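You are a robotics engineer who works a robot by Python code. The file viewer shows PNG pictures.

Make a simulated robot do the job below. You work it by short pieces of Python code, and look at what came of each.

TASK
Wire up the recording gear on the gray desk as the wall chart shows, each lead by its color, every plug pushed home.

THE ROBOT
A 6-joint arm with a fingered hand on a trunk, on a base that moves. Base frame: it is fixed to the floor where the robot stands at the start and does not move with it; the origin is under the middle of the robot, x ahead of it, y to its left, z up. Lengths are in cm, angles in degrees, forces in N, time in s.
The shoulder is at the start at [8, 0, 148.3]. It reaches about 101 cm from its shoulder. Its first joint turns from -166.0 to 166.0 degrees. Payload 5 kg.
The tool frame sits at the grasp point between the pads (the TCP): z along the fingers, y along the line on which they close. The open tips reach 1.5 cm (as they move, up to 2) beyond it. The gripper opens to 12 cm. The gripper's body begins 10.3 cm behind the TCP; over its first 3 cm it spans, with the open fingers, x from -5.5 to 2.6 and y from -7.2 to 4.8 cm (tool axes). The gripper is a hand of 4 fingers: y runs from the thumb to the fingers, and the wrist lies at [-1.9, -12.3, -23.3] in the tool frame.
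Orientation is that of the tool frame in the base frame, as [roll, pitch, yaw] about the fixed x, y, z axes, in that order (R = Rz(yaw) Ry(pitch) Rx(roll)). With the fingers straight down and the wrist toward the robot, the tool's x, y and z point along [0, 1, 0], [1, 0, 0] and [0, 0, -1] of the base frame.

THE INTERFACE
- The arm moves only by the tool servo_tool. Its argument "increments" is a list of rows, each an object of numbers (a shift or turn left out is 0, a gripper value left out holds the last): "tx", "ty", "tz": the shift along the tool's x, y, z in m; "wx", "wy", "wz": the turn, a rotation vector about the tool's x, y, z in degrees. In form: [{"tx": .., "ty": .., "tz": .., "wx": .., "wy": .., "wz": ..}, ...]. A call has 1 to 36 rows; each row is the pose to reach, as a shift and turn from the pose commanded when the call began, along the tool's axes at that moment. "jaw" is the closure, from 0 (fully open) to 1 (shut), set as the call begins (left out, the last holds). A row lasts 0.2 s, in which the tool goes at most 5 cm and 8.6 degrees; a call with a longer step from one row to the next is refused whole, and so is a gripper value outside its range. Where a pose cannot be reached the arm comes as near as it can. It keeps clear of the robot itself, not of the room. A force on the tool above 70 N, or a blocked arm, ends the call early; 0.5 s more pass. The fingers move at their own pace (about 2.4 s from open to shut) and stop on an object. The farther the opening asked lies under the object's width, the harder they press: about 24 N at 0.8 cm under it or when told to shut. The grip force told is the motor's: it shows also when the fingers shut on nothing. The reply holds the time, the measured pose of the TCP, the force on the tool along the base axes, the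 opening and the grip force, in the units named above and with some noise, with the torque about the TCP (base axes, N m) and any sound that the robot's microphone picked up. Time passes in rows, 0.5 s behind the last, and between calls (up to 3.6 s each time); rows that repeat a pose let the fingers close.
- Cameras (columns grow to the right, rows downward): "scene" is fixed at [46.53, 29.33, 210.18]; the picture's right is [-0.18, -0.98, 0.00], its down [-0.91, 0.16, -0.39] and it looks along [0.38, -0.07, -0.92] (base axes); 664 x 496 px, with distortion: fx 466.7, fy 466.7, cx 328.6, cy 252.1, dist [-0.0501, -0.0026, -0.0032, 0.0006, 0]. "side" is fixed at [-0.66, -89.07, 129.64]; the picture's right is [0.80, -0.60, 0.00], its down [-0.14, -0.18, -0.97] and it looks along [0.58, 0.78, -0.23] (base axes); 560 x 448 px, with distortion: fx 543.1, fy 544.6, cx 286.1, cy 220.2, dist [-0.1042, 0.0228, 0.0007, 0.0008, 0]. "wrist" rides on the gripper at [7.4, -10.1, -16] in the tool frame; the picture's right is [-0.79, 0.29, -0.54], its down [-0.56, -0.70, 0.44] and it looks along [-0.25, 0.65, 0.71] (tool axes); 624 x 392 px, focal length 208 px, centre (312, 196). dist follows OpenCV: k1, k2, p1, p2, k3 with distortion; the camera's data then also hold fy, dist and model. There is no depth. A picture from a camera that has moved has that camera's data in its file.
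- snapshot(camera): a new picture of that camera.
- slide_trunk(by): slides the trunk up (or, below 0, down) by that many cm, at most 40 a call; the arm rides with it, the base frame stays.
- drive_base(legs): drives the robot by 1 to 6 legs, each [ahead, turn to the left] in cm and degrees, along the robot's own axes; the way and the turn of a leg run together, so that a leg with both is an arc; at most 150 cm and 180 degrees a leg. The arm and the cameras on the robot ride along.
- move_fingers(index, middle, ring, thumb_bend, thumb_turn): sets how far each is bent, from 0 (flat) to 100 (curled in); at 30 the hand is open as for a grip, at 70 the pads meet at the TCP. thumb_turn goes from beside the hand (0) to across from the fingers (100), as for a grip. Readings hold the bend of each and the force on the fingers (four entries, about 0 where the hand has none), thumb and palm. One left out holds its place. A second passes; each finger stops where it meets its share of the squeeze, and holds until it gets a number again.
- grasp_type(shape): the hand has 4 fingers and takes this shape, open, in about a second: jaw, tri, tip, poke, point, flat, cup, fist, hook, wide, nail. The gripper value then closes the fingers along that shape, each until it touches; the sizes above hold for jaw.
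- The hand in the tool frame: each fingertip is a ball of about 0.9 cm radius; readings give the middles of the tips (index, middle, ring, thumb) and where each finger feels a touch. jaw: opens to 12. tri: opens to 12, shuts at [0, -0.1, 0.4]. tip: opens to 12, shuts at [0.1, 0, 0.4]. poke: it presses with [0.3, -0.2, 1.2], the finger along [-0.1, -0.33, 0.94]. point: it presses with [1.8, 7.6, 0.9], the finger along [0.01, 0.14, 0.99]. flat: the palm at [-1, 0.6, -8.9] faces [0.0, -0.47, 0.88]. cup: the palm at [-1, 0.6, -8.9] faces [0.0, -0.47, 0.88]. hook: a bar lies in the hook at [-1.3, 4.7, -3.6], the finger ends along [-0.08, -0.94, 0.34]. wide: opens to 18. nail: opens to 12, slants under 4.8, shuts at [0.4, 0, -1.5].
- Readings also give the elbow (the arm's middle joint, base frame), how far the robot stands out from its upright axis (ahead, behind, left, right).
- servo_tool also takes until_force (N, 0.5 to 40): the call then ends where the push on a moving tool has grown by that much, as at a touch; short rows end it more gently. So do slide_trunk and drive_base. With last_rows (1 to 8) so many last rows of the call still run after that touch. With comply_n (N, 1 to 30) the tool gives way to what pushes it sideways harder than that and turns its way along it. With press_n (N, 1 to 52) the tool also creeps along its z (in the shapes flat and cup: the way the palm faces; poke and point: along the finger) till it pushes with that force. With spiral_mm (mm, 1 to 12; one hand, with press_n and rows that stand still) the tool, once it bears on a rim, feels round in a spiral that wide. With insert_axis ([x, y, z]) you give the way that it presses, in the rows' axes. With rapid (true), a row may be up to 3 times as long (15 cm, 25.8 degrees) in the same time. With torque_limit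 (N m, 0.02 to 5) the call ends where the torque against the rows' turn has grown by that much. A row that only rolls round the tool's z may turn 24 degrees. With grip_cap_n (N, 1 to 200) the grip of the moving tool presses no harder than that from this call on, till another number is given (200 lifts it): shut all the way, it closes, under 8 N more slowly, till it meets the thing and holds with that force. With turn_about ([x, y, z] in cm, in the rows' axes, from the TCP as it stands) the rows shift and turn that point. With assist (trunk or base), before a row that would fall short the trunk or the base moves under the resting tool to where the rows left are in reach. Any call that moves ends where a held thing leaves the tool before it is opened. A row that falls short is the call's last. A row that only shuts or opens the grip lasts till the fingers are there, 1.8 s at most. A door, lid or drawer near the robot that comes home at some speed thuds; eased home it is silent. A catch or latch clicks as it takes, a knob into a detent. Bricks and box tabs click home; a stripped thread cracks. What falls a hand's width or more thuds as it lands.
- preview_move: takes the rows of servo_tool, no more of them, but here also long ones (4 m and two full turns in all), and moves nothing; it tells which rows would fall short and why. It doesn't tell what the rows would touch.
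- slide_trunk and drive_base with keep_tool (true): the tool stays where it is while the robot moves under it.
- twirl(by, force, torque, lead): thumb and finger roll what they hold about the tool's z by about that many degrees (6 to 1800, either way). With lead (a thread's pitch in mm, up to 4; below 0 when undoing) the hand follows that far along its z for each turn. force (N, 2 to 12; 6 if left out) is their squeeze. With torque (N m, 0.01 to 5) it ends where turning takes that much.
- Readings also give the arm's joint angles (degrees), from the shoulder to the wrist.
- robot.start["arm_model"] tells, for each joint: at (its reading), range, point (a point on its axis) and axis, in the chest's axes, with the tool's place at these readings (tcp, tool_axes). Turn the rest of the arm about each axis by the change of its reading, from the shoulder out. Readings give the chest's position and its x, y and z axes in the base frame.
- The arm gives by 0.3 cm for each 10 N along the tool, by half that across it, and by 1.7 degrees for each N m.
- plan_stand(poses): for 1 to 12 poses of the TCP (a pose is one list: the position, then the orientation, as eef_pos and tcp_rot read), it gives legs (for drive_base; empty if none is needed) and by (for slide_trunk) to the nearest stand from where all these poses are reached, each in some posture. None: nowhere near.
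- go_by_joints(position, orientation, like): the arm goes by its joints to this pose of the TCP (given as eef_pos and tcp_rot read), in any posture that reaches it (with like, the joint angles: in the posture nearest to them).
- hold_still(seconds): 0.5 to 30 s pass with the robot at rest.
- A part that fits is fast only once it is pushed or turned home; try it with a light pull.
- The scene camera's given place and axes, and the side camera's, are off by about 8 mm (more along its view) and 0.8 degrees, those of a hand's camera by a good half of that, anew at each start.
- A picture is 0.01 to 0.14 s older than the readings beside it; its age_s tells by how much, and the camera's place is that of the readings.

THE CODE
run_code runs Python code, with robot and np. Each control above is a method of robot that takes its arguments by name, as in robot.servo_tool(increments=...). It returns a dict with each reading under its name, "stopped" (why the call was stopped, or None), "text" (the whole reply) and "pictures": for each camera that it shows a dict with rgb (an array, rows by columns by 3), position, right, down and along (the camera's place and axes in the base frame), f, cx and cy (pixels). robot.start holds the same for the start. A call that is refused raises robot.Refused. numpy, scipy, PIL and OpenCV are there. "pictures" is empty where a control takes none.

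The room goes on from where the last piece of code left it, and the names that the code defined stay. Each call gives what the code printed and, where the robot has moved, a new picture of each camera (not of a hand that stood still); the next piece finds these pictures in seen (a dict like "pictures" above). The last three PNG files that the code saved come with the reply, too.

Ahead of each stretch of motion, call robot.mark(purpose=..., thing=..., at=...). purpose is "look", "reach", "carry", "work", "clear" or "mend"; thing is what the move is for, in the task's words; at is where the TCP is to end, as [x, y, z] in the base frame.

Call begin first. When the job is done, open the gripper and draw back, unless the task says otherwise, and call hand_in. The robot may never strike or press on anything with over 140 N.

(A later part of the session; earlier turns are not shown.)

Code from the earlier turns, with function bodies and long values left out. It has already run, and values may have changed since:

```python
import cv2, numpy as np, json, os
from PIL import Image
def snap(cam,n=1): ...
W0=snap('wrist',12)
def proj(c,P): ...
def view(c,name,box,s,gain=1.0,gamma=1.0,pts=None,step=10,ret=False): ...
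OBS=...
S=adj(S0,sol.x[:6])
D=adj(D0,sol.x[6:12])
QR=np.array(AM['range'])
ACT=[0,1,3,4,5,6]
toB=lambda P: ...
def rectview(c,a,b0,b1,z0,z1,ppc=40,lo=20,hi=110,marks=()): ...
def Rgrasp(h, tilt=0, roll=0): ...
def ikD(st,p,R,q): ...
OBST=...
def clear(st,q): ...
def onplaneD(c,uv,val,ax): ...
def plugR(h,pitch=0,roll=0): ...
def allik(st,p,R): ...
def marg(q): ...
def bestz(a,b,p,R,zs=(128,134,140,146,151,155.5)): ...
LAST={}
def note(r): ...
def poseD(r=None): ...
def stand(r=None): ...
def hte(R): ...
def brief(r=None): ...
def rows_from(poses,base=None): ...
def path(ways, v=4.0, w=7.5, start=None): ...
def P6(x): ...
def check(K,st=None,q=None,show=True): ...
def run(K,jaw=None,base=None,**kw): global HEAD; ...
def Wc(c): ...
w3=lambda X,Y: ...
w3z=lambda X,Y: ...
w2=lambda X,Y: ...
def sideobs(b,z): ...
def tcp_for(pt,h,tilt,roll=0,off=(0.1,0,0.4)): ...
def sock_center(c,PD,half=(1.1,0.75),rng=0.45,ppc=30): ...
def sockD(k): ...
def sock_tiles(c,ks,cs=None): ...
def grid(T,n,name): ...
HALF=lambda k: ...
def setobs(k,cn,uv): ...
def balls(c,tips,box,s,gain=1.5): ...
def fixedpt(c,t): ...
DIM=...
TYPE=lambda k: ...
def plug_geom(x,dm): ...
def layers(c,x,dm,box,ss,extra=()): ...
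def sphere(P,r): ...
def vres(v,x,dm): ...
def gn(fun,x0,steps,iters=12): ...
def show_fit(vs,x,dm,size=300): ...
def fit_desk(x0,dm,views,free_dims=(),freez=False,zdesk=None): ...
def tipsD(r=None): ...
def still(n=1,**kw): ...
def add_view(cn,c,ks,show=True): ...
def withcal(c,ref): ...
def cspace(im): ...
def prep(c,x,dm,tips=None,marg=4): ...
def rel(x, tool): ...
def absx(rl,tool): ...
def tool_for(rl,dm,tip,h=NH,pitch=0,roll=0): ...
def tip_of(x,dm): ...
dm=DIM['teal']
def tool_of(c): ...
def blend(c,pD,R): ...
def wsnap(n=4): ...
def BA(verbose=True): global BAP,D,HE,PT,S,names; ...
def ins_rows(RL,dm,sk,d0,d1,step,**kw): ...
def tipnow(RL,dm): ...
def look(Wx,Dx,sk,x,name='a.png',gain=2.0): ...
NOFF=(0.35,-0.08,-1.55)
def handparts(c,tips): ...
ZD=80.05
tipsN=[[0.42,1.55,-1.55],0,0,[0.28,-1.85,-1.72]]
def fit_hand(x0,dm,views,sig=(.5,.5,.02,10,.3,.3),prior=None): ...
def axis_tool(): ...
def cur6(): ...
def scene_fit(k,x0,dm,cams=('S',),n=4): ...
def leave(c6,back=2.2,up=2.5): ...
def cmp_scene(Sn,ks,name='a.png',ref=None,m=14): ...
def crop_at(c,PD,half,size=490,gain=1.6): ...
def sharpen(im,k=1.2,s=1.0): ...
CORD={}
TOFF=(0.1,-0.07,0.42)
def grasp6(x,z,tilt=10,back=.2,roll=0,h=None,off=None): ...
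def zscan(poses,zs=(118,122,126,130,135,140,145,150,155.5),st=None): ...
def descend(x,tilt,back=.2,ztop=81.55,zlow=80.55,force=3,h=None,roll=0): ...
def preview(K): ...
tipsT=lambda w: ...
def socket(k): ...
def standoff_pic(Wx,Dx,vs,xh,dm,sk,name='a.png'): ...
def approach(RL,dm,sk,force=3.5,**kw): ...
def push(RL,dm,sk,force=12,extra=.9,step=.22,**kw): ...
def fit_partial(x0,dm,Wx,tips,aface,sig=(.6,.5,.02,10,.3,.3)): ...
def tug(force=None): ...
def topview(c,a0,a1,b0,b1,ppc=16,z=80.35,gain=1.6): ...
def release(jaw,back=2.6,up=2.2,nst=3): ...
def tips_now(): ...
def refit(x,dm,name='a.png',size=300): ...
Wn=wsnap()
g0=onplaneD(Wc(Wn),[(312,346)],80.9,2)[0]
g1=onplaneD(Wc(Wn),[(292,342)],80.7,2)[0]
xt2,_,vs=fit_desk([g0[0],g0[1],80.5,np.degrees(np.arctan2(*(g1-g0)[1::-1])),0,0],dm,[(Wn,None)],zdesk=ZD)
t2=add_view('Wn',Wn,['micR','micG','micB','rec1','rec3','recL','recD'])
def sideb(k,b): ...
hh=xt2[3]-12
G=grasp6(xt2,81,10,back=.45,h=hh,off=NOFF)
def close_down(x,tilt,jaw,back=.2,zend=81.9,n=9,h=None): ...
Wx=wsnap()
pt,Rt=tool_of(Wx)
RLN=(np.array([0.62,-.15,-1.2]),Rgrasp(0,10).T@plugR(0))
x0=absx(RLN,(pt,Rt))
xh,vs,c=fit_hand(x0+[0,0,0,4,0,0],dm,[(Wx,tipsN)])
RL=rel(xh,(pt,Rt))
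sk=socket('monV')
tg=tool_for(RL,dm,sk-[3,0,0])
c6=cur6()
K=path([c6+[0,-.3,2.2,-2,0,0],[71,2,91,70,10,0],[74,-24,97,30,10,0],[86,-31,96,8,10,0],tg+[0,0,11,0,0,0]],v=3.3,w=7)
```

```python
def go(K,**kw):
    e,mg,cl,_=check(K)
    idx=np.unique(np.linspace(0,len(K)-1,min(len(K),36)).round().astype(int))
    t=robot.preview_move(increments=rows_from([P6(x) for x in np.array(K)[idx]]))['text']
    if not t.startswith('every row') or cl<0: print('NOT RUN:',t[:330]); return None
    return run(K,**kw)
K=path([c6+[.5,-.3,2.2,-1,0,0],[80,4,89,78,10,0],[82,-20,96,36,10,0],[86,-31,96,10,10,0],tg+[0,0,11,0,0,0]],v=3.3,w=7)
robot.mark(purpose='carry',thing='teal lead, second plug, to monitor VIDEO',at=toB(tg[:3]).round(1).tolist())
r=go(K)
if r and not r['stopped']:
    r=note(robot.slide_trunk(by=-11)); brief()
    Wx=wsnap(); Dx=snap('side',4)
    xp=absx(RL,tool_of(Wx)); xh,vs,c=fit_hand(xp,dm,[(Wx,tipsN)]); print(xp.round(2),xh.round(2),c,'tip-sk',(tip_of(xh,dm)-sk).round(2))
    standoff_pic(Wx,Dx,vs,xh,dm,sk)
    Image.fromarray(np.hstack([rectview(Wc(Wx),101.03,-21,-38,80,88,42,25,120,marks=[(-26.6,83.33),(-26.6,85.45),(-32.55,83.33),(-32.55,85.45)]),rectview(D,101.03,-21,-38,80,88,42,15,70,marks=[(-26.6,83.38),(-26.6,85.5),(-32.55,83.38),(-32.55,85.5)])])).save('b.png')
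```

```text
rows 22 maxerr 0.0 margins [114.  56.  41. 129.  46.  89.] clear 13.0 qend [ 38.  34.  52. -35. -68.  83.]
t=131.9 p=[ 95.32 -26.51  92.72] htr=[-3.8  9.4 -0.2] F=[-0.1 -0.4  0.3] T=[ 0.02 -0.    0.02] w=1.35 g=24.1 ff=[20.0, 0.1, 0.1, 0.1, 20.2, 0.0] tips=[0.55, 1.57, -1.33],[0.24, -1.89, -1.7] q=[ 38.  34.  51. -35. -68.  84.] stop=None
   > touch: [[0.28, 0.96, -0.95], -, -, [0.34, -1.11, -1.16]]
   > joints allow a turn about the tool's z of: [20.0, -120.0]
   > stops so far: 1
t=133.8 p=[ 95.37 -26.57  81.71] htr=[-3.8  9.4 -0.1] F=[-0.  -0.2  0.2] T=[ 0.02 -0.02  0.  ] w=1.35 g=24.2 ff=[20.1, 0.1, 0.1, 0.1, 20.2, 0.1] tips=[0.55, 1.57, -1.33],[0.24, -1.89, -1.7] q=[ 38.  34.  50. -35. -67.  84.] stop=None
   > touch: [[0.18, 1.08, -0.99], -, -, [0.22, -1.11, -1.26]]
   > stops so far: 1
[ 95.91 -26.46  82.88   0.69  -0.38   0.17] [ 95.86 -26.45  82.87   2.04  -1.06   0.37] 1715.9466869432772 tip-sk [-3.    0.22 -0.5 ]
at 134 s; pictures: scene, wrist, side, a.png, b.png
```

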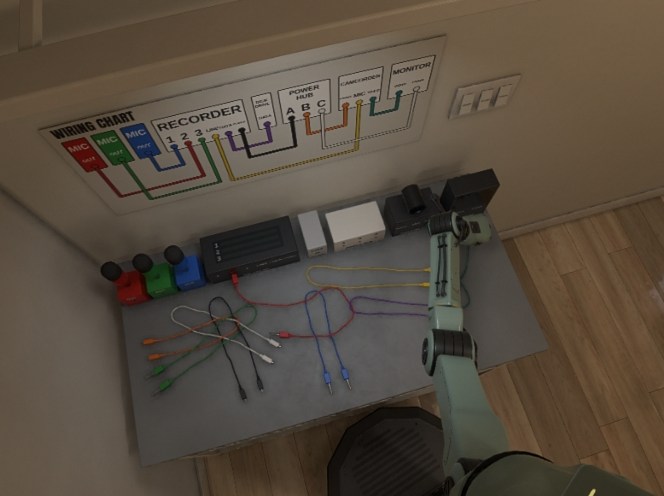

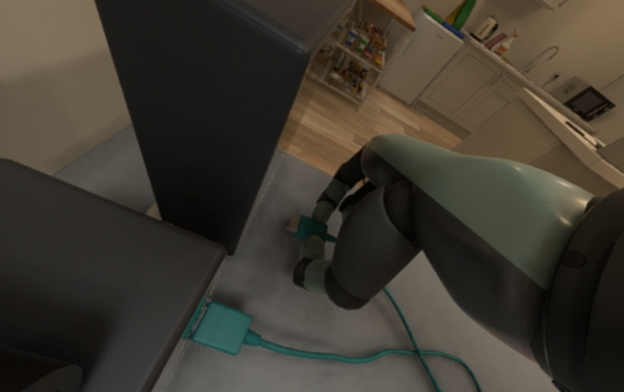

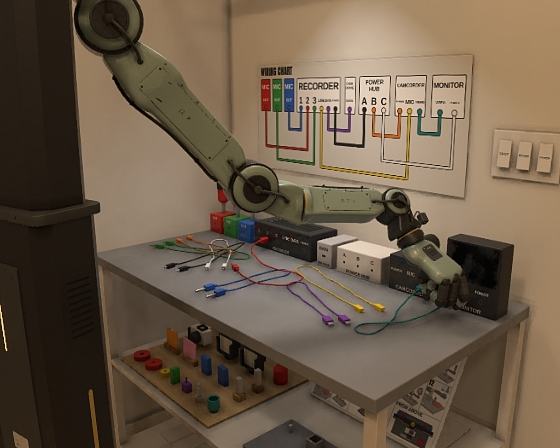

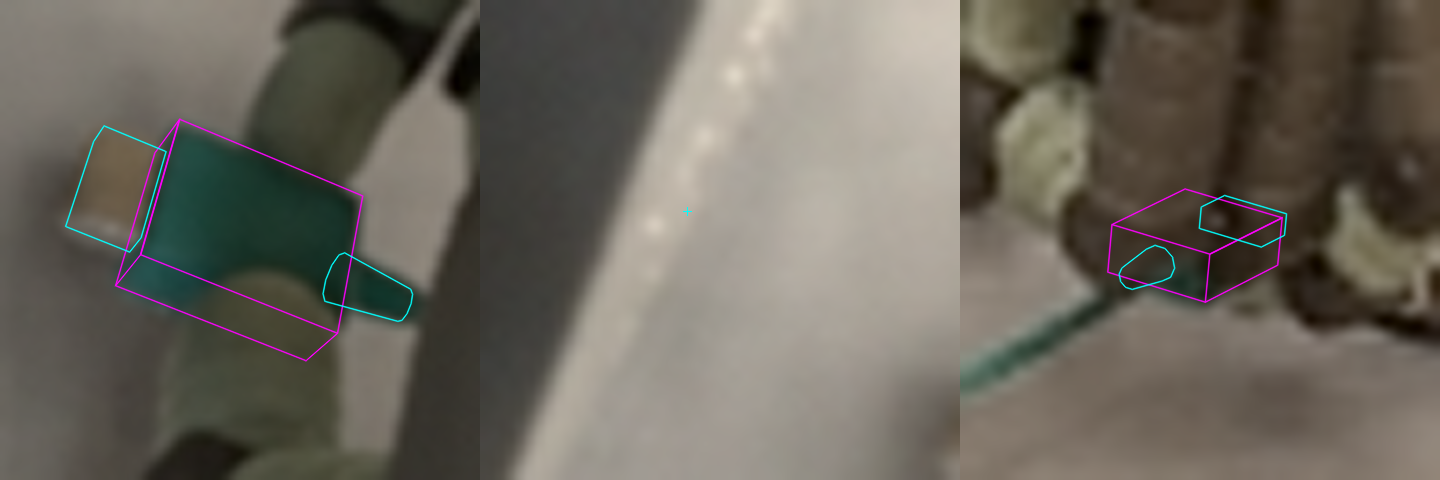

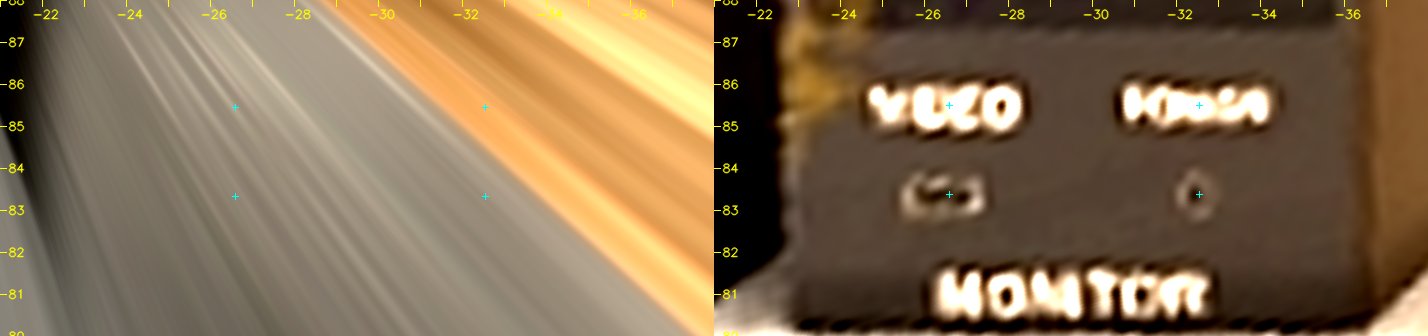

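```python
xh[4]=0;xh[5]=0; RL=rel(xh,tool_of(Wx)); sk=np.array([101.03,-26.5,83.36])
robot.mark(purpose='work',thing='teal lead, push plug into monitor VIDEO',at=toB(tool_for(RL,dm,sk+[.9,0,0])[:3]).round(1).tolist())
r=approach(RL,dm,sk)
def seat(press=14,sp=4):
    r=still(3,press_n=press,spiral_mm=sp,insert_axis=axis_tool()); return 'snap' in r['text']
ok=False
if r and 'snap' not in r['text'] and LAST['finger forces'][0]>3: ok=seat(13); print('tip-sk',(tipnow(RL,dm)-sk).round(2))
Wx=wsnap(); Dx=snap('side',4); look(Wx,Dx,sk,None)
```

```text
rows 15 maxerr 0.0 margins [127.  79.  29. 126.  48.  80.] clear 3.0 qend [ 36.  45.  31. -38. -62.  92.]
t=137.2 p=[ 98.53 -26.78  82.22] htr=[-5.7  9.9 -0.1] F=[-0.5  0.9  0.6] T=[-0.   -0.01  0.  ] w=1.33 g=24.4 ff=[20.2, 0.1, 0.0, 0.0, 20.0, 0.0] tips=[0.57, 1.62, -1.37],[0.32, -1.79, -1.65] q=[ 36.  42.  37. -37. -65.  90.] stop=stopped in row 14: the force on the tool changed by as much as was asked; the commanded pose now lies on the row's line, as far along as the tool got
   > touch: [[0.16, 1.01, -1.03], -, -, [0.26, -1.07, -1.23]]
   > joints allow a turn about the tool's z of: [10.0, -110.0]
   > stops so far: 1
   > stopped in row 14: the force on the tool changed by as much as was asked; the commanded pose now lies on the row's line, as far along as the tool got
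tip-sk [ 0.2  -0.12  0.  ]
t=141.1 p=[ 99.5  -26.71  82.28] htr=[-4.4 15.  -0.2] F=[-5.1  0.4  2.7] T=[-0.05 -0.08  0.01] w=1.28 g=24.6 ff=[24.2, 0.1, 0.0, 0.0, 25.0, 0.1] tips=[0.79, 1.5, -1.4],[0.37, -1.79, -1.69] q=[ 37.  39.  42. -37. -61.  91.] stop=stopped in row 3: it sank and bears again, or is held from two sides; the commanded pose is now the measured one
   > mean force: [-6.99, -1.37, 0.25]
   > touch: [[0.61, 1.06, -1.07], -, -, [0.24, -1.05, -1.33]]
   > joints allow a turn about the tool's z of: [10.0, -110.0]
   > the tool went since the first touch: [0.8, 0.16, -0.11]
   > heard: snap
   > stops so far: 1
   > stopped in row 3: it sank and bears again, or is held from two sides; the commanded pose is now the measured one
tip-sk [1.06 0.02 0.3 ]
at 141 s; pictures: scene, wrist, side, a.png
```

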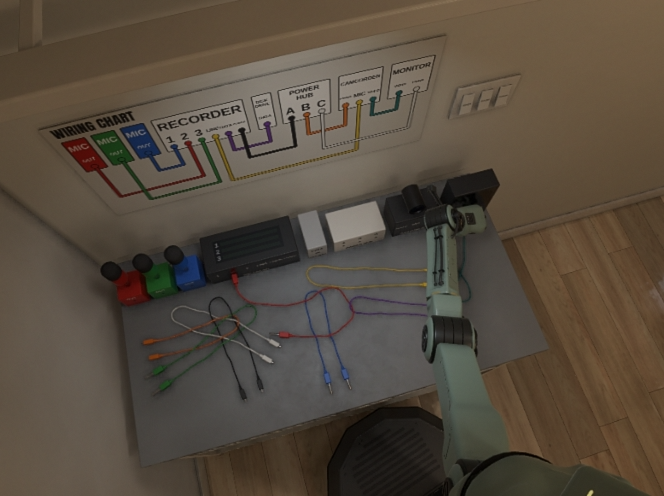

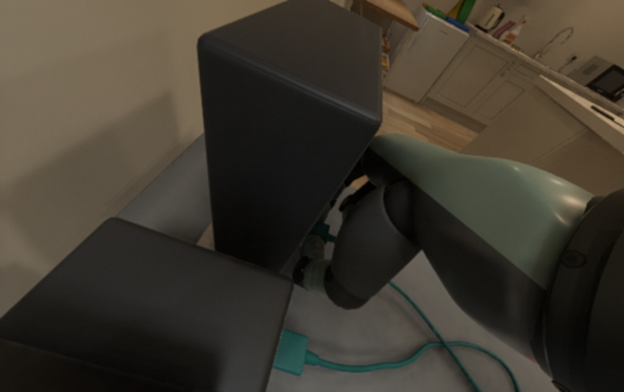

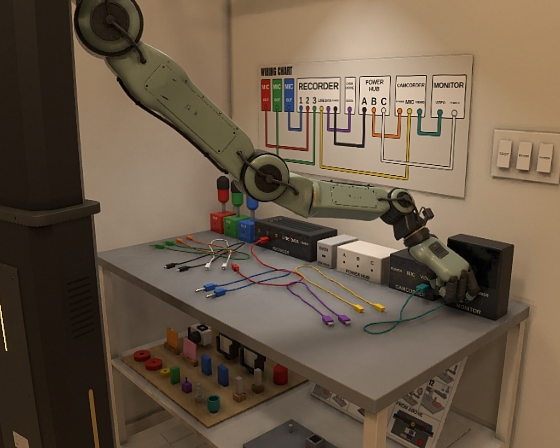

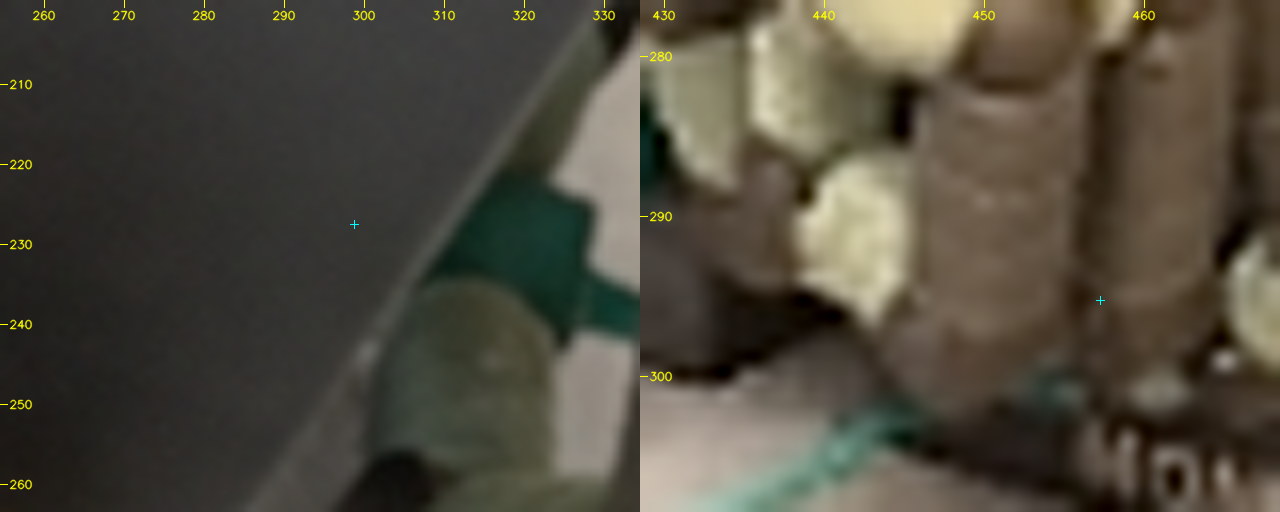

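```python
robot.mark(purpose='work',thing='teal lead, light pull on the plug in monitor VIDEO',at=LAST['eef_pos'])
r=tug()
c6=cur6(); K=np.vstack([[c6]*3,path([c6+[-.8,0,.3,0,0,0],c6+[-3,0,2.5,2,0,0],[88,-19,90,35,12,0]],v=2.5,w=7)])
robot.mark(purpose='clear',thing='teal lead, let go of the plug in monitor VIDEO',at=toB(K[-1,:3]).round(1).tolist())
r=go(K,jaw=.73)
Sn=snap('scene',6); Dn=snap('side',6); Wn=wsnap()
dp=DIM['pur']; dy=DIM['yel']
Image.fromarray(np.hstack([topview(withcal(Sn,S),64,104,-36,16,14),view(Dn,'',(400,270,490,340),8,1.8,.85,ret=True,step=0)[:560]])).save('a.png')
```

```text
t=143.9 p=[ 99.08 -26.53  82.06] htr=[-3.9 15.  -0.5] F=[ 3.4  3.9 -0.1] T=[-0.07  0.02  0.14] w=1.23 g=24.1 ff=[20.3, 0.1, 0.1, 0.0, 24.5, 0.0] tips=[0.46, 1.47, -1.42],[0.6, -1.84, -1.62] q=[ 37.  38.  44. -36. -62.  90.] stop=stopped in row 9: the force on the tool changed by as much as was asked; the commanded pose now lies on the row's line, as far along as the tool got
   > touch: [[0.36, 0.79, -1.16], -, -, [0.67, -1.2, -1.3]]
   > joints allow a turn about the tool's z of: [10.0, -110.0]
   > stops so far: 1
   > stopped in row 9: the force on the tool changed by as much as was asked; the commanded pose now lies on the row's line, as far along as the tool got
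rows 12 maxerr 0.0 margins [120.  78.  42. 128.  41.  82.] clear 3.5 qend [ 44.  12.  99.  -8. -74.  31.]
t=148.5 p=[ 88.14 -19.21  90.24] htr=[34.3 12.2  0.2] F=[-0.1 -0.3  0. ] T=[ 0.01  0.03 -0.02] w=3.27 g=0.1 ff=[0.0, 0.1, 0.0, 0.0, 0.0, 0.0] tips=[0.33, 2.65, -1.6],[0.3, -2.62, -1.63] q=[ 44.  13.  99.  -8. -74.  32.] stop=None
   > joints allow a turn about the tool's z of: [90.0, -160.0]
   > stops so far: 1
at 148 s; pictures: scene, wrist, side, a.png
```

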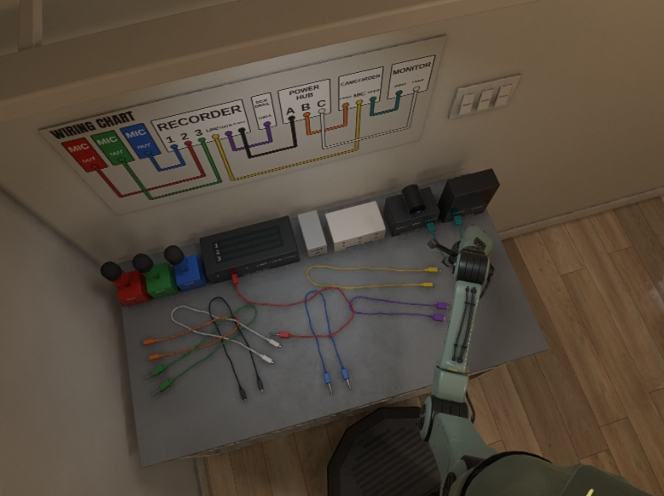

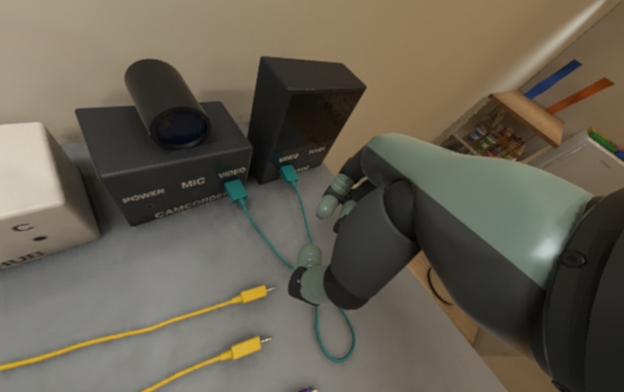

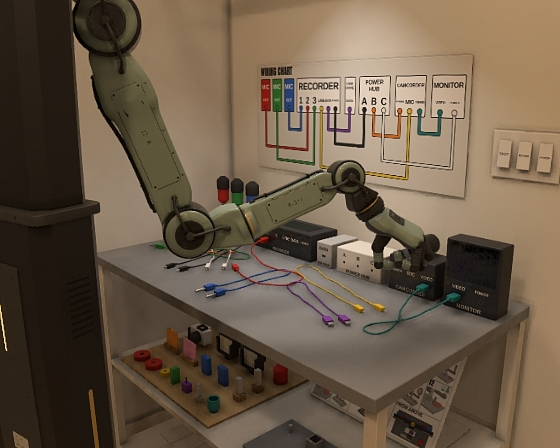

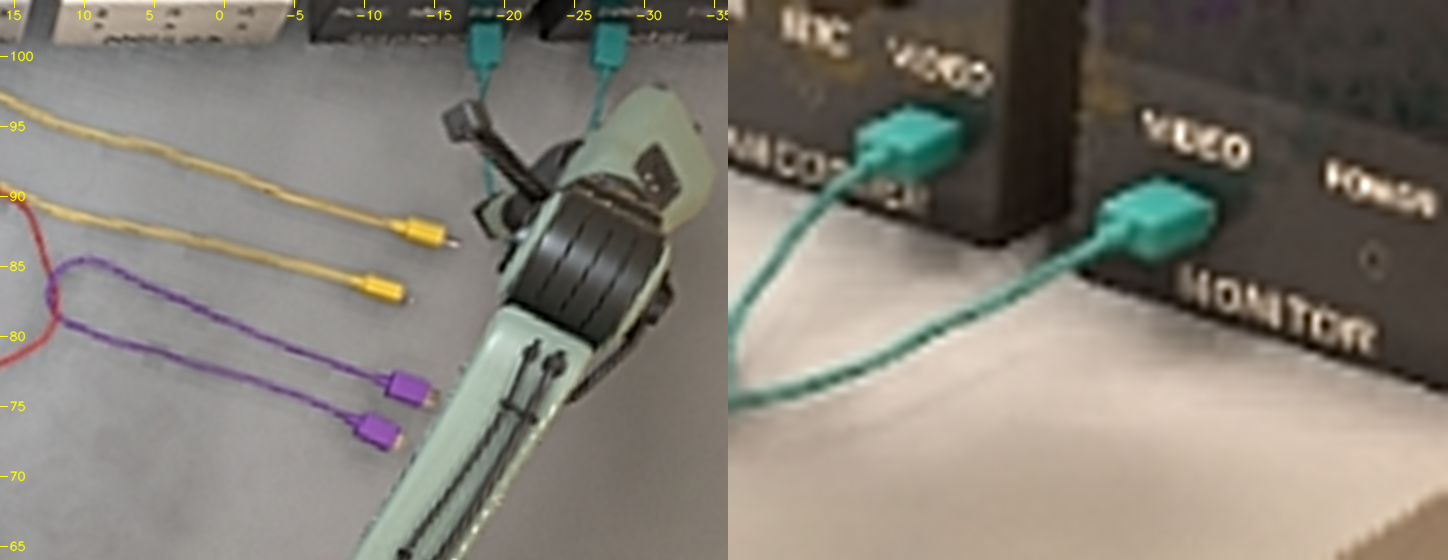

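```python
Sn_=withcal(Sn,S); Dn_=withcal(Dn,D)
x_,dp_,vs=fit_desk([65.5,-28.8,80.5,-115,0,0],dp,[(W0,None),(S,None),(D,None)],free_dims=(0,1,2,3,4),zdesk=ZD); print('pur dims',np.round(dp_,2))
xp1,_,vs=fit_desk([76.2,-13.2,80.5,-106,0,0],dp,[(Sn_,None),(Dn_,None)],zdesk=ZD); T=show_fit(vs,xp1,dp,240)
xp2,_,vs=fit_desk([73.1,-11,80.5,-114,0,0],dp,[(Sn_,None),(Dn_,None)],zdesk=ZD); T+=show_fit(vs,xp2,dp,240)
xy1,dy_,vs=fit_desk([87.4,-14.3,80.55,-106,0,0],dy,[(Wn,None),(Dn_,None)],free_dims=(0,1,2,3),zdesk=ZD); T+=show_fit(vs[:1],xy1,dy_,240); print('yel dims',np.round(dy_,2))
xy2,dy_,vs=fit_desk([83.3,-11.4,80.55,-106,0,0],dy,[(Wn,None),(Dn_,None)],free_dims=(0,1,2,3),zdesk=ZD); T+=show_fit(vs[:1],xy2,dy_,240); print('yel dims',np.round(dy_,2))
grid(T,6,'a.png')
for x in (xp1,xp2,xy1,xy2): print(x.round(2))
t2=add_view('Wr',Wn,['hubC','camP','camM','monP']); grid(t2,4,'b.png')
zs=(138,142,146,149,152,155.5)
zscan([(f'{n} tip t{t}',grasp6(x,81.2,t,off=TOFF)) for n,x in [('p1',xp1),('p2',xp2),('y2',xy2)] for t in (0,12,22)]+[(f'{n} nail t{t}',grasp6(x,81,t,off=NOFF)) for n,x in [('p2',xp2)] for t in (5,10)],zs=zs)
```

```text
pur dims [2.8  1.66 0.98 0.28 1.33 0.45 1.   0.34 0.2 ]
yel dims [2.89 1.13 0.94 1.21 0.35 0.35 1.   0.34 0.2 ]
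yel dims [2.85 1.13 0.94 1.35 0.35 0.35 1.   0.34 0.2 ]
[  76.21  -12.93   80.5  -109.42    0.      0.  ]
[  73.21  -10.72   80.5  -116.6     0.      0.  ]
[  87.41  -14.12   80.52 -106.31    0.      0.  ]
[  83.39  -11.15   80.52 -108.11    0.      0.  ]
p1 tip t0 138:-- 142:-- 146:-- 149:-- 152:-- 155.5:--
p1 tip t12 138:-- 142:-- 146:-- 149:-- 152:-- 155.5:--
p1 tip t22 138:-- 142:-- 146:0/7 149:5/7 152:-- 155.5:--
p2 tip t0 138:-- 142:-- 146:-- 149:-- 152:-- 155.5:--
p2 tip t12 138:-- 142:-- 146:-- 149:-- 152:4/11 155.5:--
p2 tip t22 138:-- 142:-- 146:-- 149:2/9 152:11/9 155.5:--
y2 tip t0 138:-- 142:-- 146:-- 149:-- 152:-- 155.5:--
y2 tip t12 138:-- 142:-- 146:-- 149:-- 152:-- 155.5:--
y2 tip t22 138:-- 142:-- 146:-- 149:-- 152:-- 155.5:--
p2 nail t5 138:-- 142:-- 146:-- 149:-- 152:-- 155.5:--
p2 nail t10 138:-- 142:-- 146:-- 149:2/11 152:2/11 155.5:--
at 148 s; pictures: a.png, b.png
```

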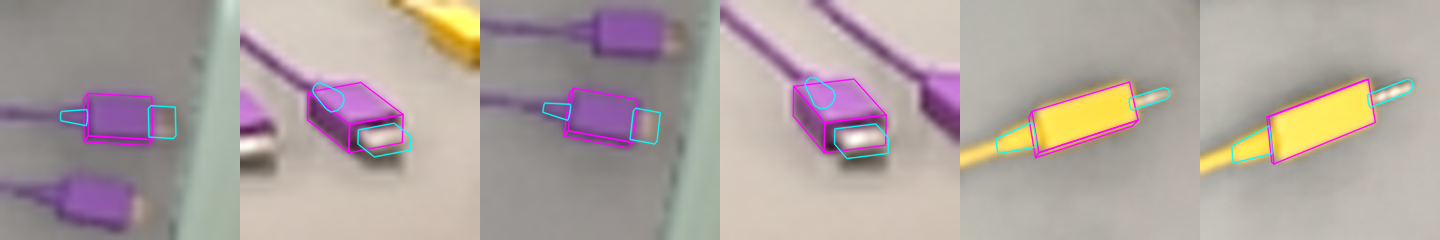

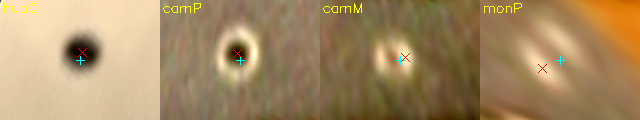

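```python
OBS.pop('monP'); setobs('camM','Wr',proj(Wc(Wn),toB(sockD('camM')+[0,.1,.07]))[0]); BA(False)
DIM['pur']=[2.72,1.7,.95,.85,1.2,.45,1.0,.33,.2]; dp=DIM['pur']; DIM['yel']=[2.82,1.12,.95,1.35,.35,.35,1.1,.33,.2]; dy=DIM['yel']
zs=(146,149,152,155.5)
L=[]
for hh in (235,225,215):
    L+=[(f'p2 tip h{hh}',grasp6(xp2,81.2,15,h=hh,off=TOFF)),(f'p1 nail h{hh}',grasp6(xp1,81,10,h=hh,off=NOFF))]
for (a,b,hh) in [(62,-2,205),(63,0,190),(66,2,170),(68,-8,215),(66,-10,200)]: L.append((f'nail at {a},{b} h{hh}',grasp6(np.array([a,b,0,hh]),81,10,off=NOFF)))
zscan(L,zs=zs)
zscan([(k,np.r_[tcp_for([99.3,socket(k)[1],83.8],0,t,ro,NOFF),0,t,ro]) for k,t,ro in [('recD',10,0),('recD',14,0),('disk',10,0),('recL',12,-12),('camM',10,-12),('camP',10,-10),('recP',10,16)]],zs=(122,126,130,134,138,142,146))
```

```text
p2 tip h235 146:-- 149:1/11 152:10/11 155.5:--
p1 nail h235 146:6/8 149:-- 152:-- 155.5:--
p2 tip h225 146:-- 149:2/11 152:10/11 155.5:--
p1 nail h225 146:8/9 149:-- 152:-- 155.5:--
p2 tip h215 146:-- 149:4/11 152:3/11 155.5:--
p1 nail h215 146:9/9 149:-- 152:-- 155.5:--
nail at 62,-2 h205 146:-- 149:-- 152:1/12 155.5:8/12
nail at 63,0 h190 146:-- 149:1/12 152:6/12 155.5:12/12
nail at 66,2 h170 146:5/12 149:10/12 152:14/12 155.5:20/12
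nail at 68,-8 h215 146:-- 149:-- 152:6/12 155.5:15/12
nail at 66,-10 h200 146:-- 149:-- 152:6/12 155.5:15/12
recD 122:1/9 126:6/9 130:11/9 134:17/9 138:8/9 142:-- 146:--
recD 122:3/9 126:7/9 130:12/9 134:17/9 138:20/9 142:-- 146:--
disk 122:1/6 126:5/9 130:10/9 134:14/9 138:20/9 142:26/9 146:16/9
recL 122:6/2 126:-0/2 130:-- 134:-- 138:-- 142:-- 146:--
camM 122:20/3 126:23/5 130:27/5 134:32/5 138:36/5 142:39/5 146:26/5
camP 122:16/3 126:19/6 130:23/7 134:28/7 138:32/7 142:38/7 146:29/7
recP 122:-- 126:4/10 130:9/10 134:15/10 138:21/10 142:28/10 146:23/10
at 148 s; pictures: none, as the robot has not moved
```

```python
def shift_lat(x,d):
    y=np.array(x,float); hh=np.radians(x[3]); y[:2]+=d*np.array([np.sin(hh),-np.cos(hh)]); return y   # d>0: toward the plug's right (index side)
xq=shift_lat(xp2,.5); G=grasp6(xq,81.2,15,back=0,h=232,off=TOFF)
st=stand(); st2=(st[0],st[1],st[2],152.0); c6=cur6(); s0=c6+[0,0,152-st[3],0,0,0]
K=path([[80,-12,94,130,14,0],G+[0,0,5.0,-8,0,0],G+[0,0,4.5,0,0,0]],start=s0,v=4,w=8)
e,mg,cl,qs=check(K,st=st2); print(qs[::3][:,ACT].round(0))
K2=path([G+[0,0,0,0,0,0],G+[-1,0,1.5,-4,0,0],grasp6(np.array([66,-4,0,205]),82.7,13,off=TOFF),grasp6(np.array([63,3,0,172]),81.3,10,off=TOFF)],start=K[-1],v=2,w=6)
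e,mg,cl,qs=check(K2,st=st2,q=qs[-1]); print(qs[::3][:,ACT].round(0))
```

```text
rows 26 maxerr 2.22 margins [107.  76.  47. 124.   0.  14.] clear 13.9 qend [  37.   29.   49.   -1. -115. -158.]
[[  45.   12.  100.   -5.  -73.   27.]
 [  51.   10.  100.   15.  -74.   -2.]
 [  55.   12.   94.   30.  -81.  -28.]
 [  57.   17.   85.   38.  -92.  -51.]
 [  56.   22.   74.   39. -102.  -72.]
 [  53.   27.   63.   35. -110.  -93.]
 [  49.   30.   55.   26. -115. -114.]
 [  44.   31.   51.   14. -115. -135.]
 [  38.   30.   49.    1. -115. -155.]]
rows 15 maxerr 1.81 margins [119.  66.  31. 132.   0.  14.] clear 11.2 qend [  45.   -0.   85.   32. -106. -105.]
[[  37.   30.   46.   -1. -115. -158.]
 [  38.   30.   43.    1. -112. -155.]
 [  40.   20.   60.   10. -115. -141.]
 [  42.   11.   72.   21. -115. -126.]
 [  44.    4.   81.   29. -111. -111.]]
at 148 s; pictures: none, as the robot has not moved
```

```python
def flip(x): 
    y=np.array(x,float); y[3]=(y[3]+180+180)%360-180; return y
xq=shift_lat(flip(xp2),-.4); print(xq.round(1))
G=grasp6(xq,81.2,2,back=0,off=TOFF)
robot.mark(purpose='reach',thing='purple lead, first plug',at=toB(G[:3]).round(1).tolist())
K=path([G+[1,0,4.5,0,0,0]],v=3.5); preview(np.vstack([K,G+[0,0,2,0,0,0],G]))
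r=go(K)
if r:
    r=note(robot.grasp_type(shape='tip'))
    r=close_down(xq,2,.78,back=0,zend=82.7)
    xn,Wx=refit(xp2,dp,name=None); xn1,_,vs1=fit_desk(xp1,dp,[(Wx,tips_now())],zdesk=ZD); print(xn1.round(2))
    look(Wx,None,xp2[:3],None)
```

```text
[ 72.8 -10.5  80.5  63.4   0.    0. ]
preview: every row is in reach
fingertips at the last pose, as now bent (base frame): [[75.9, -4.3, 83.2], [72.4, -4.6, 87.2], [71.4, -6.6, 88.1], [71.0, -2.4, 83.3]]
rows 7 maxerr 0.0 margins [117.  57.  29. 157.  40. 143.] clear 18.4 qend [ 47.  -9. 118.   5. -73.  -4.]
t=150.3 p=[ 73.66 -10.34  86.06] htr=[63.5  1.8 -0.2] F=[-0.  -0.3 -0.2] T=[-0.02 -0.05  0.  ] w=3.27 g=0.0 ff=[0.1, 0.0, 0.0, 0.0, 0.1, 0.0] tips=[0.33, 2.65, -1.6],[0.3, -2.62, -1.63] q=[ 46.  -9. 118.   4. -73.  -3.] stop=None
   > joints allow a turn about the tool's z of: [90.0, -90.0]
   > stops so far: 1
t=153.4 p=[ 72.82 -10.7   83.36] htr=[63.5  1.9  0.1] F=[ 0.   0.  -0.4] T=[-0.01 -0.01 -0.01] w=2.53 g=0.1 ff=[0.1, 0.1, 0.0, 0.1, 0.1, 0.0] tips=[0.3, 1.97, 0.44],[0.01, -2.06, 0.28] q=[ 48. -10. 115.   5. -68.  -5.] stop=None
   > joints allow a turn about the tool's z of: [90.0, -100.0]
   > stops so far: 1
refit [  73.24  -10.88   80.52 -116.79    0.      0.  ] moved [ 0.03 -0.16 -0.2 ]
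[  76.07  -13.37   80.52 -114.1     0.      0.  ]
at 153 s; pictures: scene, wrist, side, a.png
```

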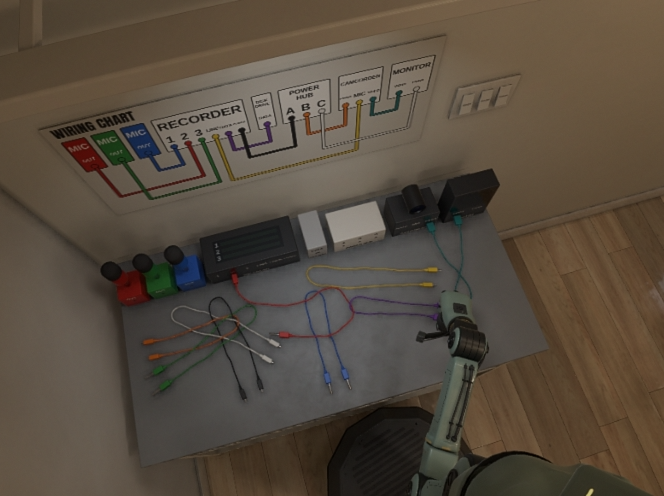

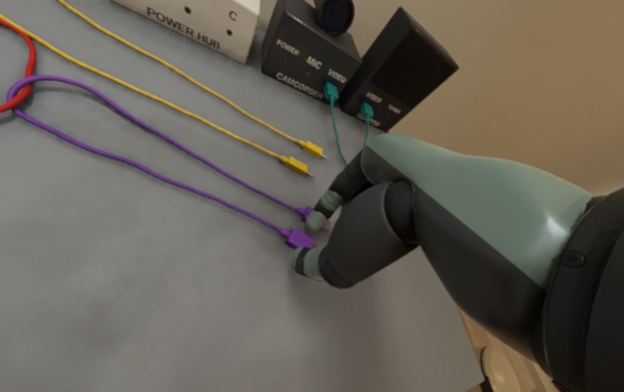

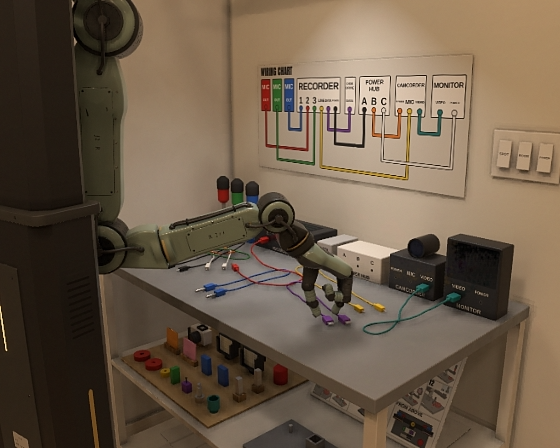

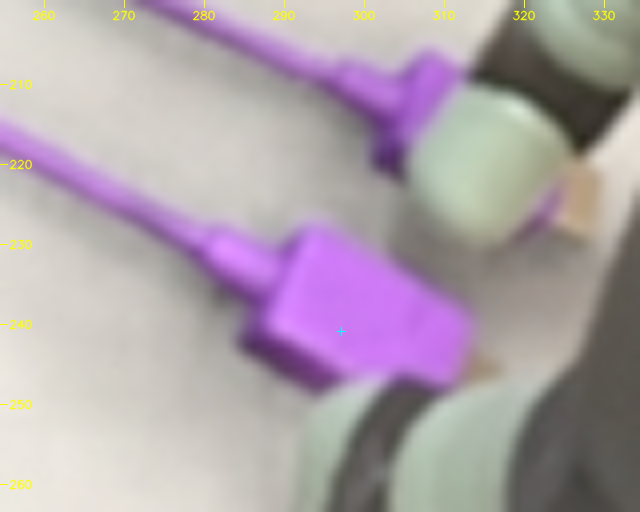

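```python
xp2=xn; xq=shift_lat(flip(xp2),-.35)
r=descend(xq,2,back=0,ztop=81.7,zlow=80.7)
r=still(2,jaw=1.0,press_n=3,grip_cap_n=10)
c6=cur6(); B=grasp6(np.array([64.5,5,0,-18]),81.3,2,back=0); B[2]=c6[2]+.1
K=path([c6+[-.3,0,1.3,-2,0,0],[67.5,-4,83.3,22,2,0],B+[.7,-1,1.2,4,0,0],B],v=2.2,w=7)
robot.mark(purpose='carry',thing='purple lead, lay the first plug down turned',at=toB(B[:3]).round(1).tolist())
if LAST['finger forces'][0]>3: r=go(K)
```

```text
t=155.8 p=[ 72.98 -11.    81.6 ] htr=[63.5  1.9  0.1] F=[-0.7  0.8  0.8] T=[-0.02 -0.02  0.01] w=2.7 g=0.0 ff=[0.8, 0.1, 0.0, 0.0, 0.0, 0.1] tips=[0.12, 2.16, 0.49],[-0.02, -2.35, 0.28] q=[ 48. -10. 112.   6. -65.  -6.] stop=stopped in row 9: the force on the tool changed by as much as was asked; the commanded pose now lies on the row's line, as far along as the tool got
   > touch: [[0.4, 2.62, 1.14], -, -, -]
   > joints allow a turn about the tool's z of: [100.0, -110.0]
   > stops so far: 1
   > stopped in row 9: the force on the tool changed by as much as was asked; the commanded pose now lies on the row's line, as far along as the tool got
t=157.5 p=[ 72.93 -11.05  81.56] htr=[63.4  1.9  0. ] F=[-0.1  0.6  2.5] T=[-0.02 -0.05 -0.01] w=1.28 g=9.8 ff=[12.8, 0.0, 0.0, 0.0, 10.0, 0.1] tips=[0.19, 1.39, 0.56],[0.03, -1.66, 0.3] q=[ 48. -10. 112.   6. -65.  -6.] stop=None
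   > mean force: [0.35, 0.12, 2.59]
   > touch: [[0.22, 1.1, 0.75], -, -, [-0.03, -1.04, 0.42]]
   > joints allow a turn about the tool's z of: [100.0, -110.0]
   > stops so far: 1
rows 14 maxerr 2.08 margins [116.  48.  26. 126.   0.  59.] clear 14.8 qend [  -1.   -9.  111.  -36. -115.  113.]
NOT RUN: would fall short: row 5, 6, 7, 8, 9, 10, 11, 12, 13, 14 (row 5: the arm would meet the robot's body; short by 0.7 cm and 3.0 degrees; the last pose is in reach with the trunk moved by 5.0 cm; with assist the robot looks for a place from which the rows are in reach)
fingertips at the last pose, as now bent (base frame): [[63.6, 9
at 157 s; pictures: scene, wrist, side
```

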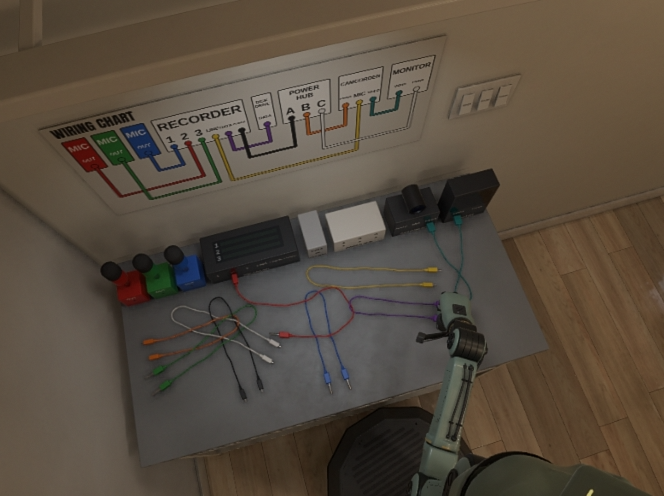

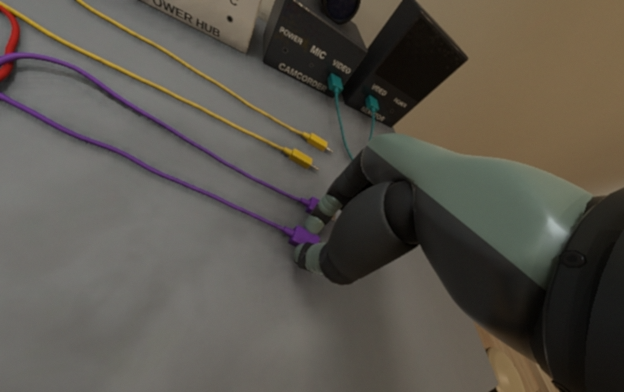

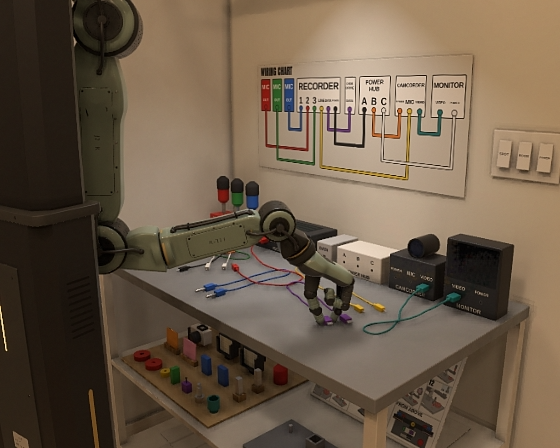

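```python
import inspect
Sx=withcal(snap('scene',6),S); Wx=wsnap()
Image.fromarray(topview(Sx,55,112,-40,80,ppc=11)).save('a.png')
view(Wx,'b.png',(0,0,624,392),2,1.5,.8,step=50)
print(OBST); print(QR, ACT); brief(); print(stand()); print(xp1,xp2,xy1,xy2)
print({k:(type(v),np.array(v).shape) for k,v in CORD.items()})
```

```text
[(array([ 56.8, -38. ,  76. ]), array([116.,  77.,  80.])), (array([ 118., -300.,    0.]), array([150., 300., 300.])), (array([-100.,   84.,    0.]), array([150., 120., 300.])), (array([101.5, -37. ,  80. ]), array([107.5, -23. ,  96.6])), (array([101.5, -20.3,  80. ]), array([111. ,  -6.6,  94. ])), (array([101.5,  -6.6,  80. ]), array([113. ,  49.5,  88.4])), (array([101.5,  51. ,  80. ]), array([109. ,  75.5,  87. ])), (array([103. ,  52.5,  80. ]), array([108,  74, 100]))]
[[-164.  164.]
 [ -66.  124.]
 [   0.    0.]
 [   2.  147.]
 [-164.  164.]
 [-115.  115.]
 [-172.  172.]] [0, 1, 3, 4, 5, 6]
t=157.5 p=[ 72.93 -11.05  81.56] htr=[63.4  1.9  0. ] F=[-0.1  0.6  2.5] T=[-0.02 -0.05 -0.01] w=1.28 g=9.8 ff=[12.8, 0.0, 0.0, 0.0, 10.0, 0.1] tips=[0.19, 1.39, 0.56],[0.03, -1.66, 0.3] q=[ 48. -10. 112.   6. -65.  -6.] stop=None
   > mean force: [0.35, 0.12, 2.59]
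   > touch: [[0.22, 1.1, 0.75], -, -, [-0.03, -1.04, 0.42]]
   > joints allow a turn about the tool's z of: [100.0, -110.0]
   > stops so far: 1
(np.float64(27.395190215028236), np.float64(6.226231049553268), np.float64(15.731082363101189), np.float64(142.44))
[  76.20920258  -12.92519781   80.5        -109.42381563    0.
    0.        ] [  73.2399016   -10.88272743   80.525      -116.79194857    0.
    0.        ] [  87.41168799  -14.12017653   80.51819747 -106.31484937    0.
    0.        ] [  83.38900855  -11.1486716    80.51862242 -108.11477099    0.
    0.        ]
{'or': (<class 'numpy.ndarray'>, (17, 3)), 'gr': (<class 'numpy.ndarray'>, (23, 3)), 'wh': (<class 'numpy.ndarray'>, (23, 3)), 'bk': (<class 'numpy.ndarray'>, (22, 3)), 'blue': (<class 'numpy.ndarray'>, (15, 3)), 'yel': (<class 'numpy.ndarray'>, (14, 3)), 'teal': (<class 'numpy.ndarray'>, (14, 3)), 'red': (<class 'numpy.ndarray'>, (18, 3)), 'pur': (<class 'numpy.ndarray'>, (13, 3))}
at 157 s; pictures: a.png, b.png
```

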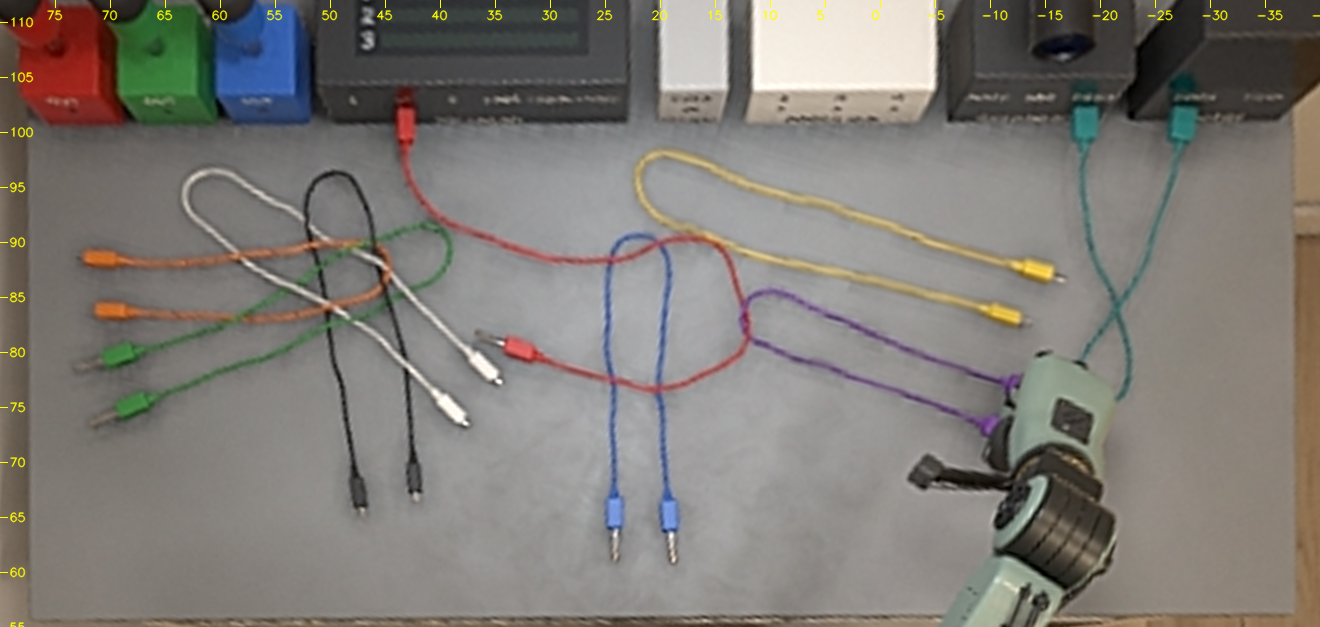

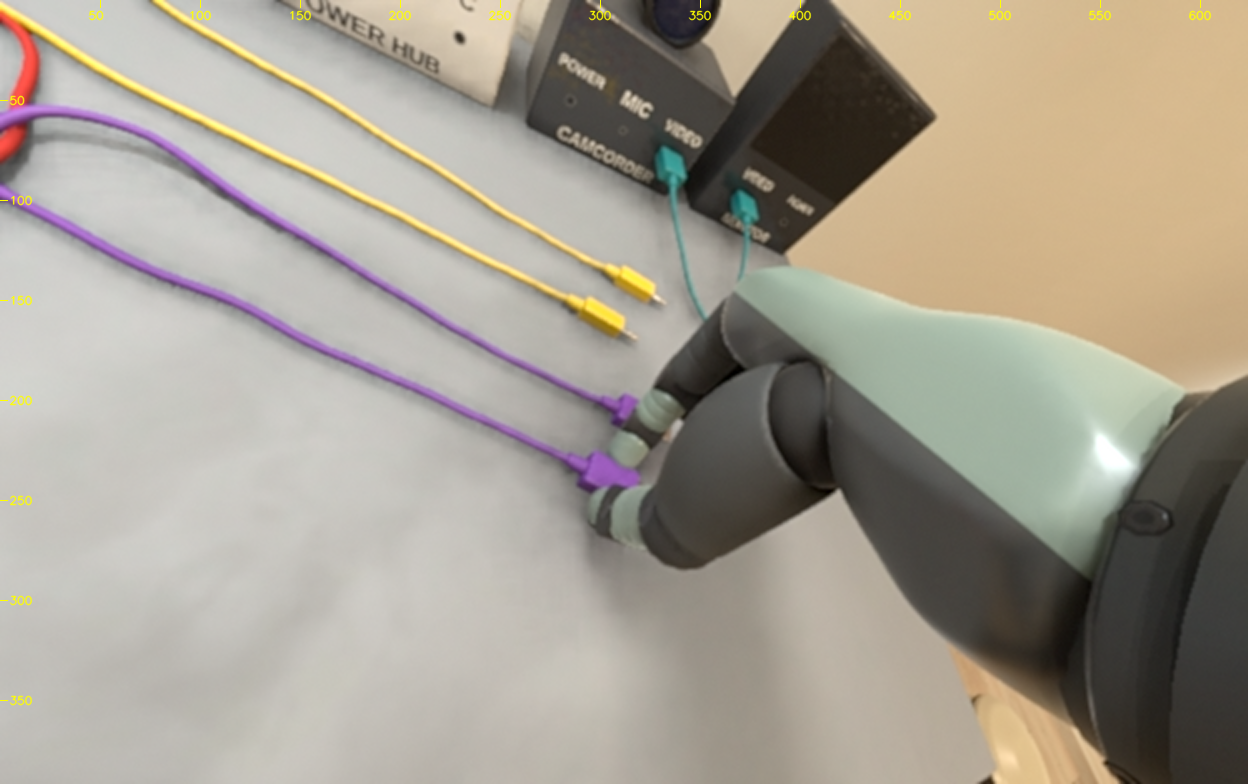

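```python
def allik(st,x):
    out=[]
    for seed in ([0,30,0,50,0,-80,120],[0,30,0,50,0,-80,-120],[0,30,0,50,150,90,0],[0,30,0,50,-150,90,0]):
        q,e=ikD(st,*P6(x),np.array(seed,float))
        if e<.05 and not any(np.abs(q-o).max()<2 for o in out): out.append(q)
    return out
st=stand()
for nm,x in (('P1',xp1),('P2',xp2),('y1',xy1),('y2',xy2)):
    for tilt in (10,18):
        for roll in (0,10):
            g=grasp6(x,80.5,tilt,roll=roll,off=NOFF); o=[]
            for z in (135,140,145,150,155.5):
                s_=(*st[:3],z); qs=allik(s_,g)
                o.append(f"{z}:"+','.join(f"{'F' if q[5]>0 else 'N'}{marg(q):.0f}/{clear(s_,q):.0f}" for q in qs))
            print(nm,tilt,roll,' '.join(o))
```

```text
P1 10 0 135: 140: 145: 150: 155.5:
P1 10 10 135: 140: 145: 150: 155.5:
P1 18 0 135: 140: 145:N0/7 150: 155.5:
P1 18 10 135: 140: 145:N0/10 150:N3/10 155.5:
P2 10 0 135: 140: 145: 150:N2/10 155.5:
P2 10 10 135: 140: 145: 150:N3/13 155.5:N4/13
P2 18 0 135: 140: 145: 150:N9/9 155.5:
P2 18 10 135: 140: 145: 150:N9/12 155.5:N12/12
y1 10 0 135: 140: 145: 150: 155.5:
y1 10 10 135: 140: 145: 150: 155.5:
y1 18 0 135: 140: 145: 150: 155.5:
y1 18 10 135: 140: 145: 150: 155.5:
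y2 10 0 135: 140: 145: 150: 155.5:
y2 10 10 135: 140: 145: 150: 155.5:
y2 18 0 135: 140: 145: 150: 155.5:
y2 18 10 135: 140:N2/5 145:N6/5 150: 155.5:
at 157 s; pictures: none, as the robot has not moved
```

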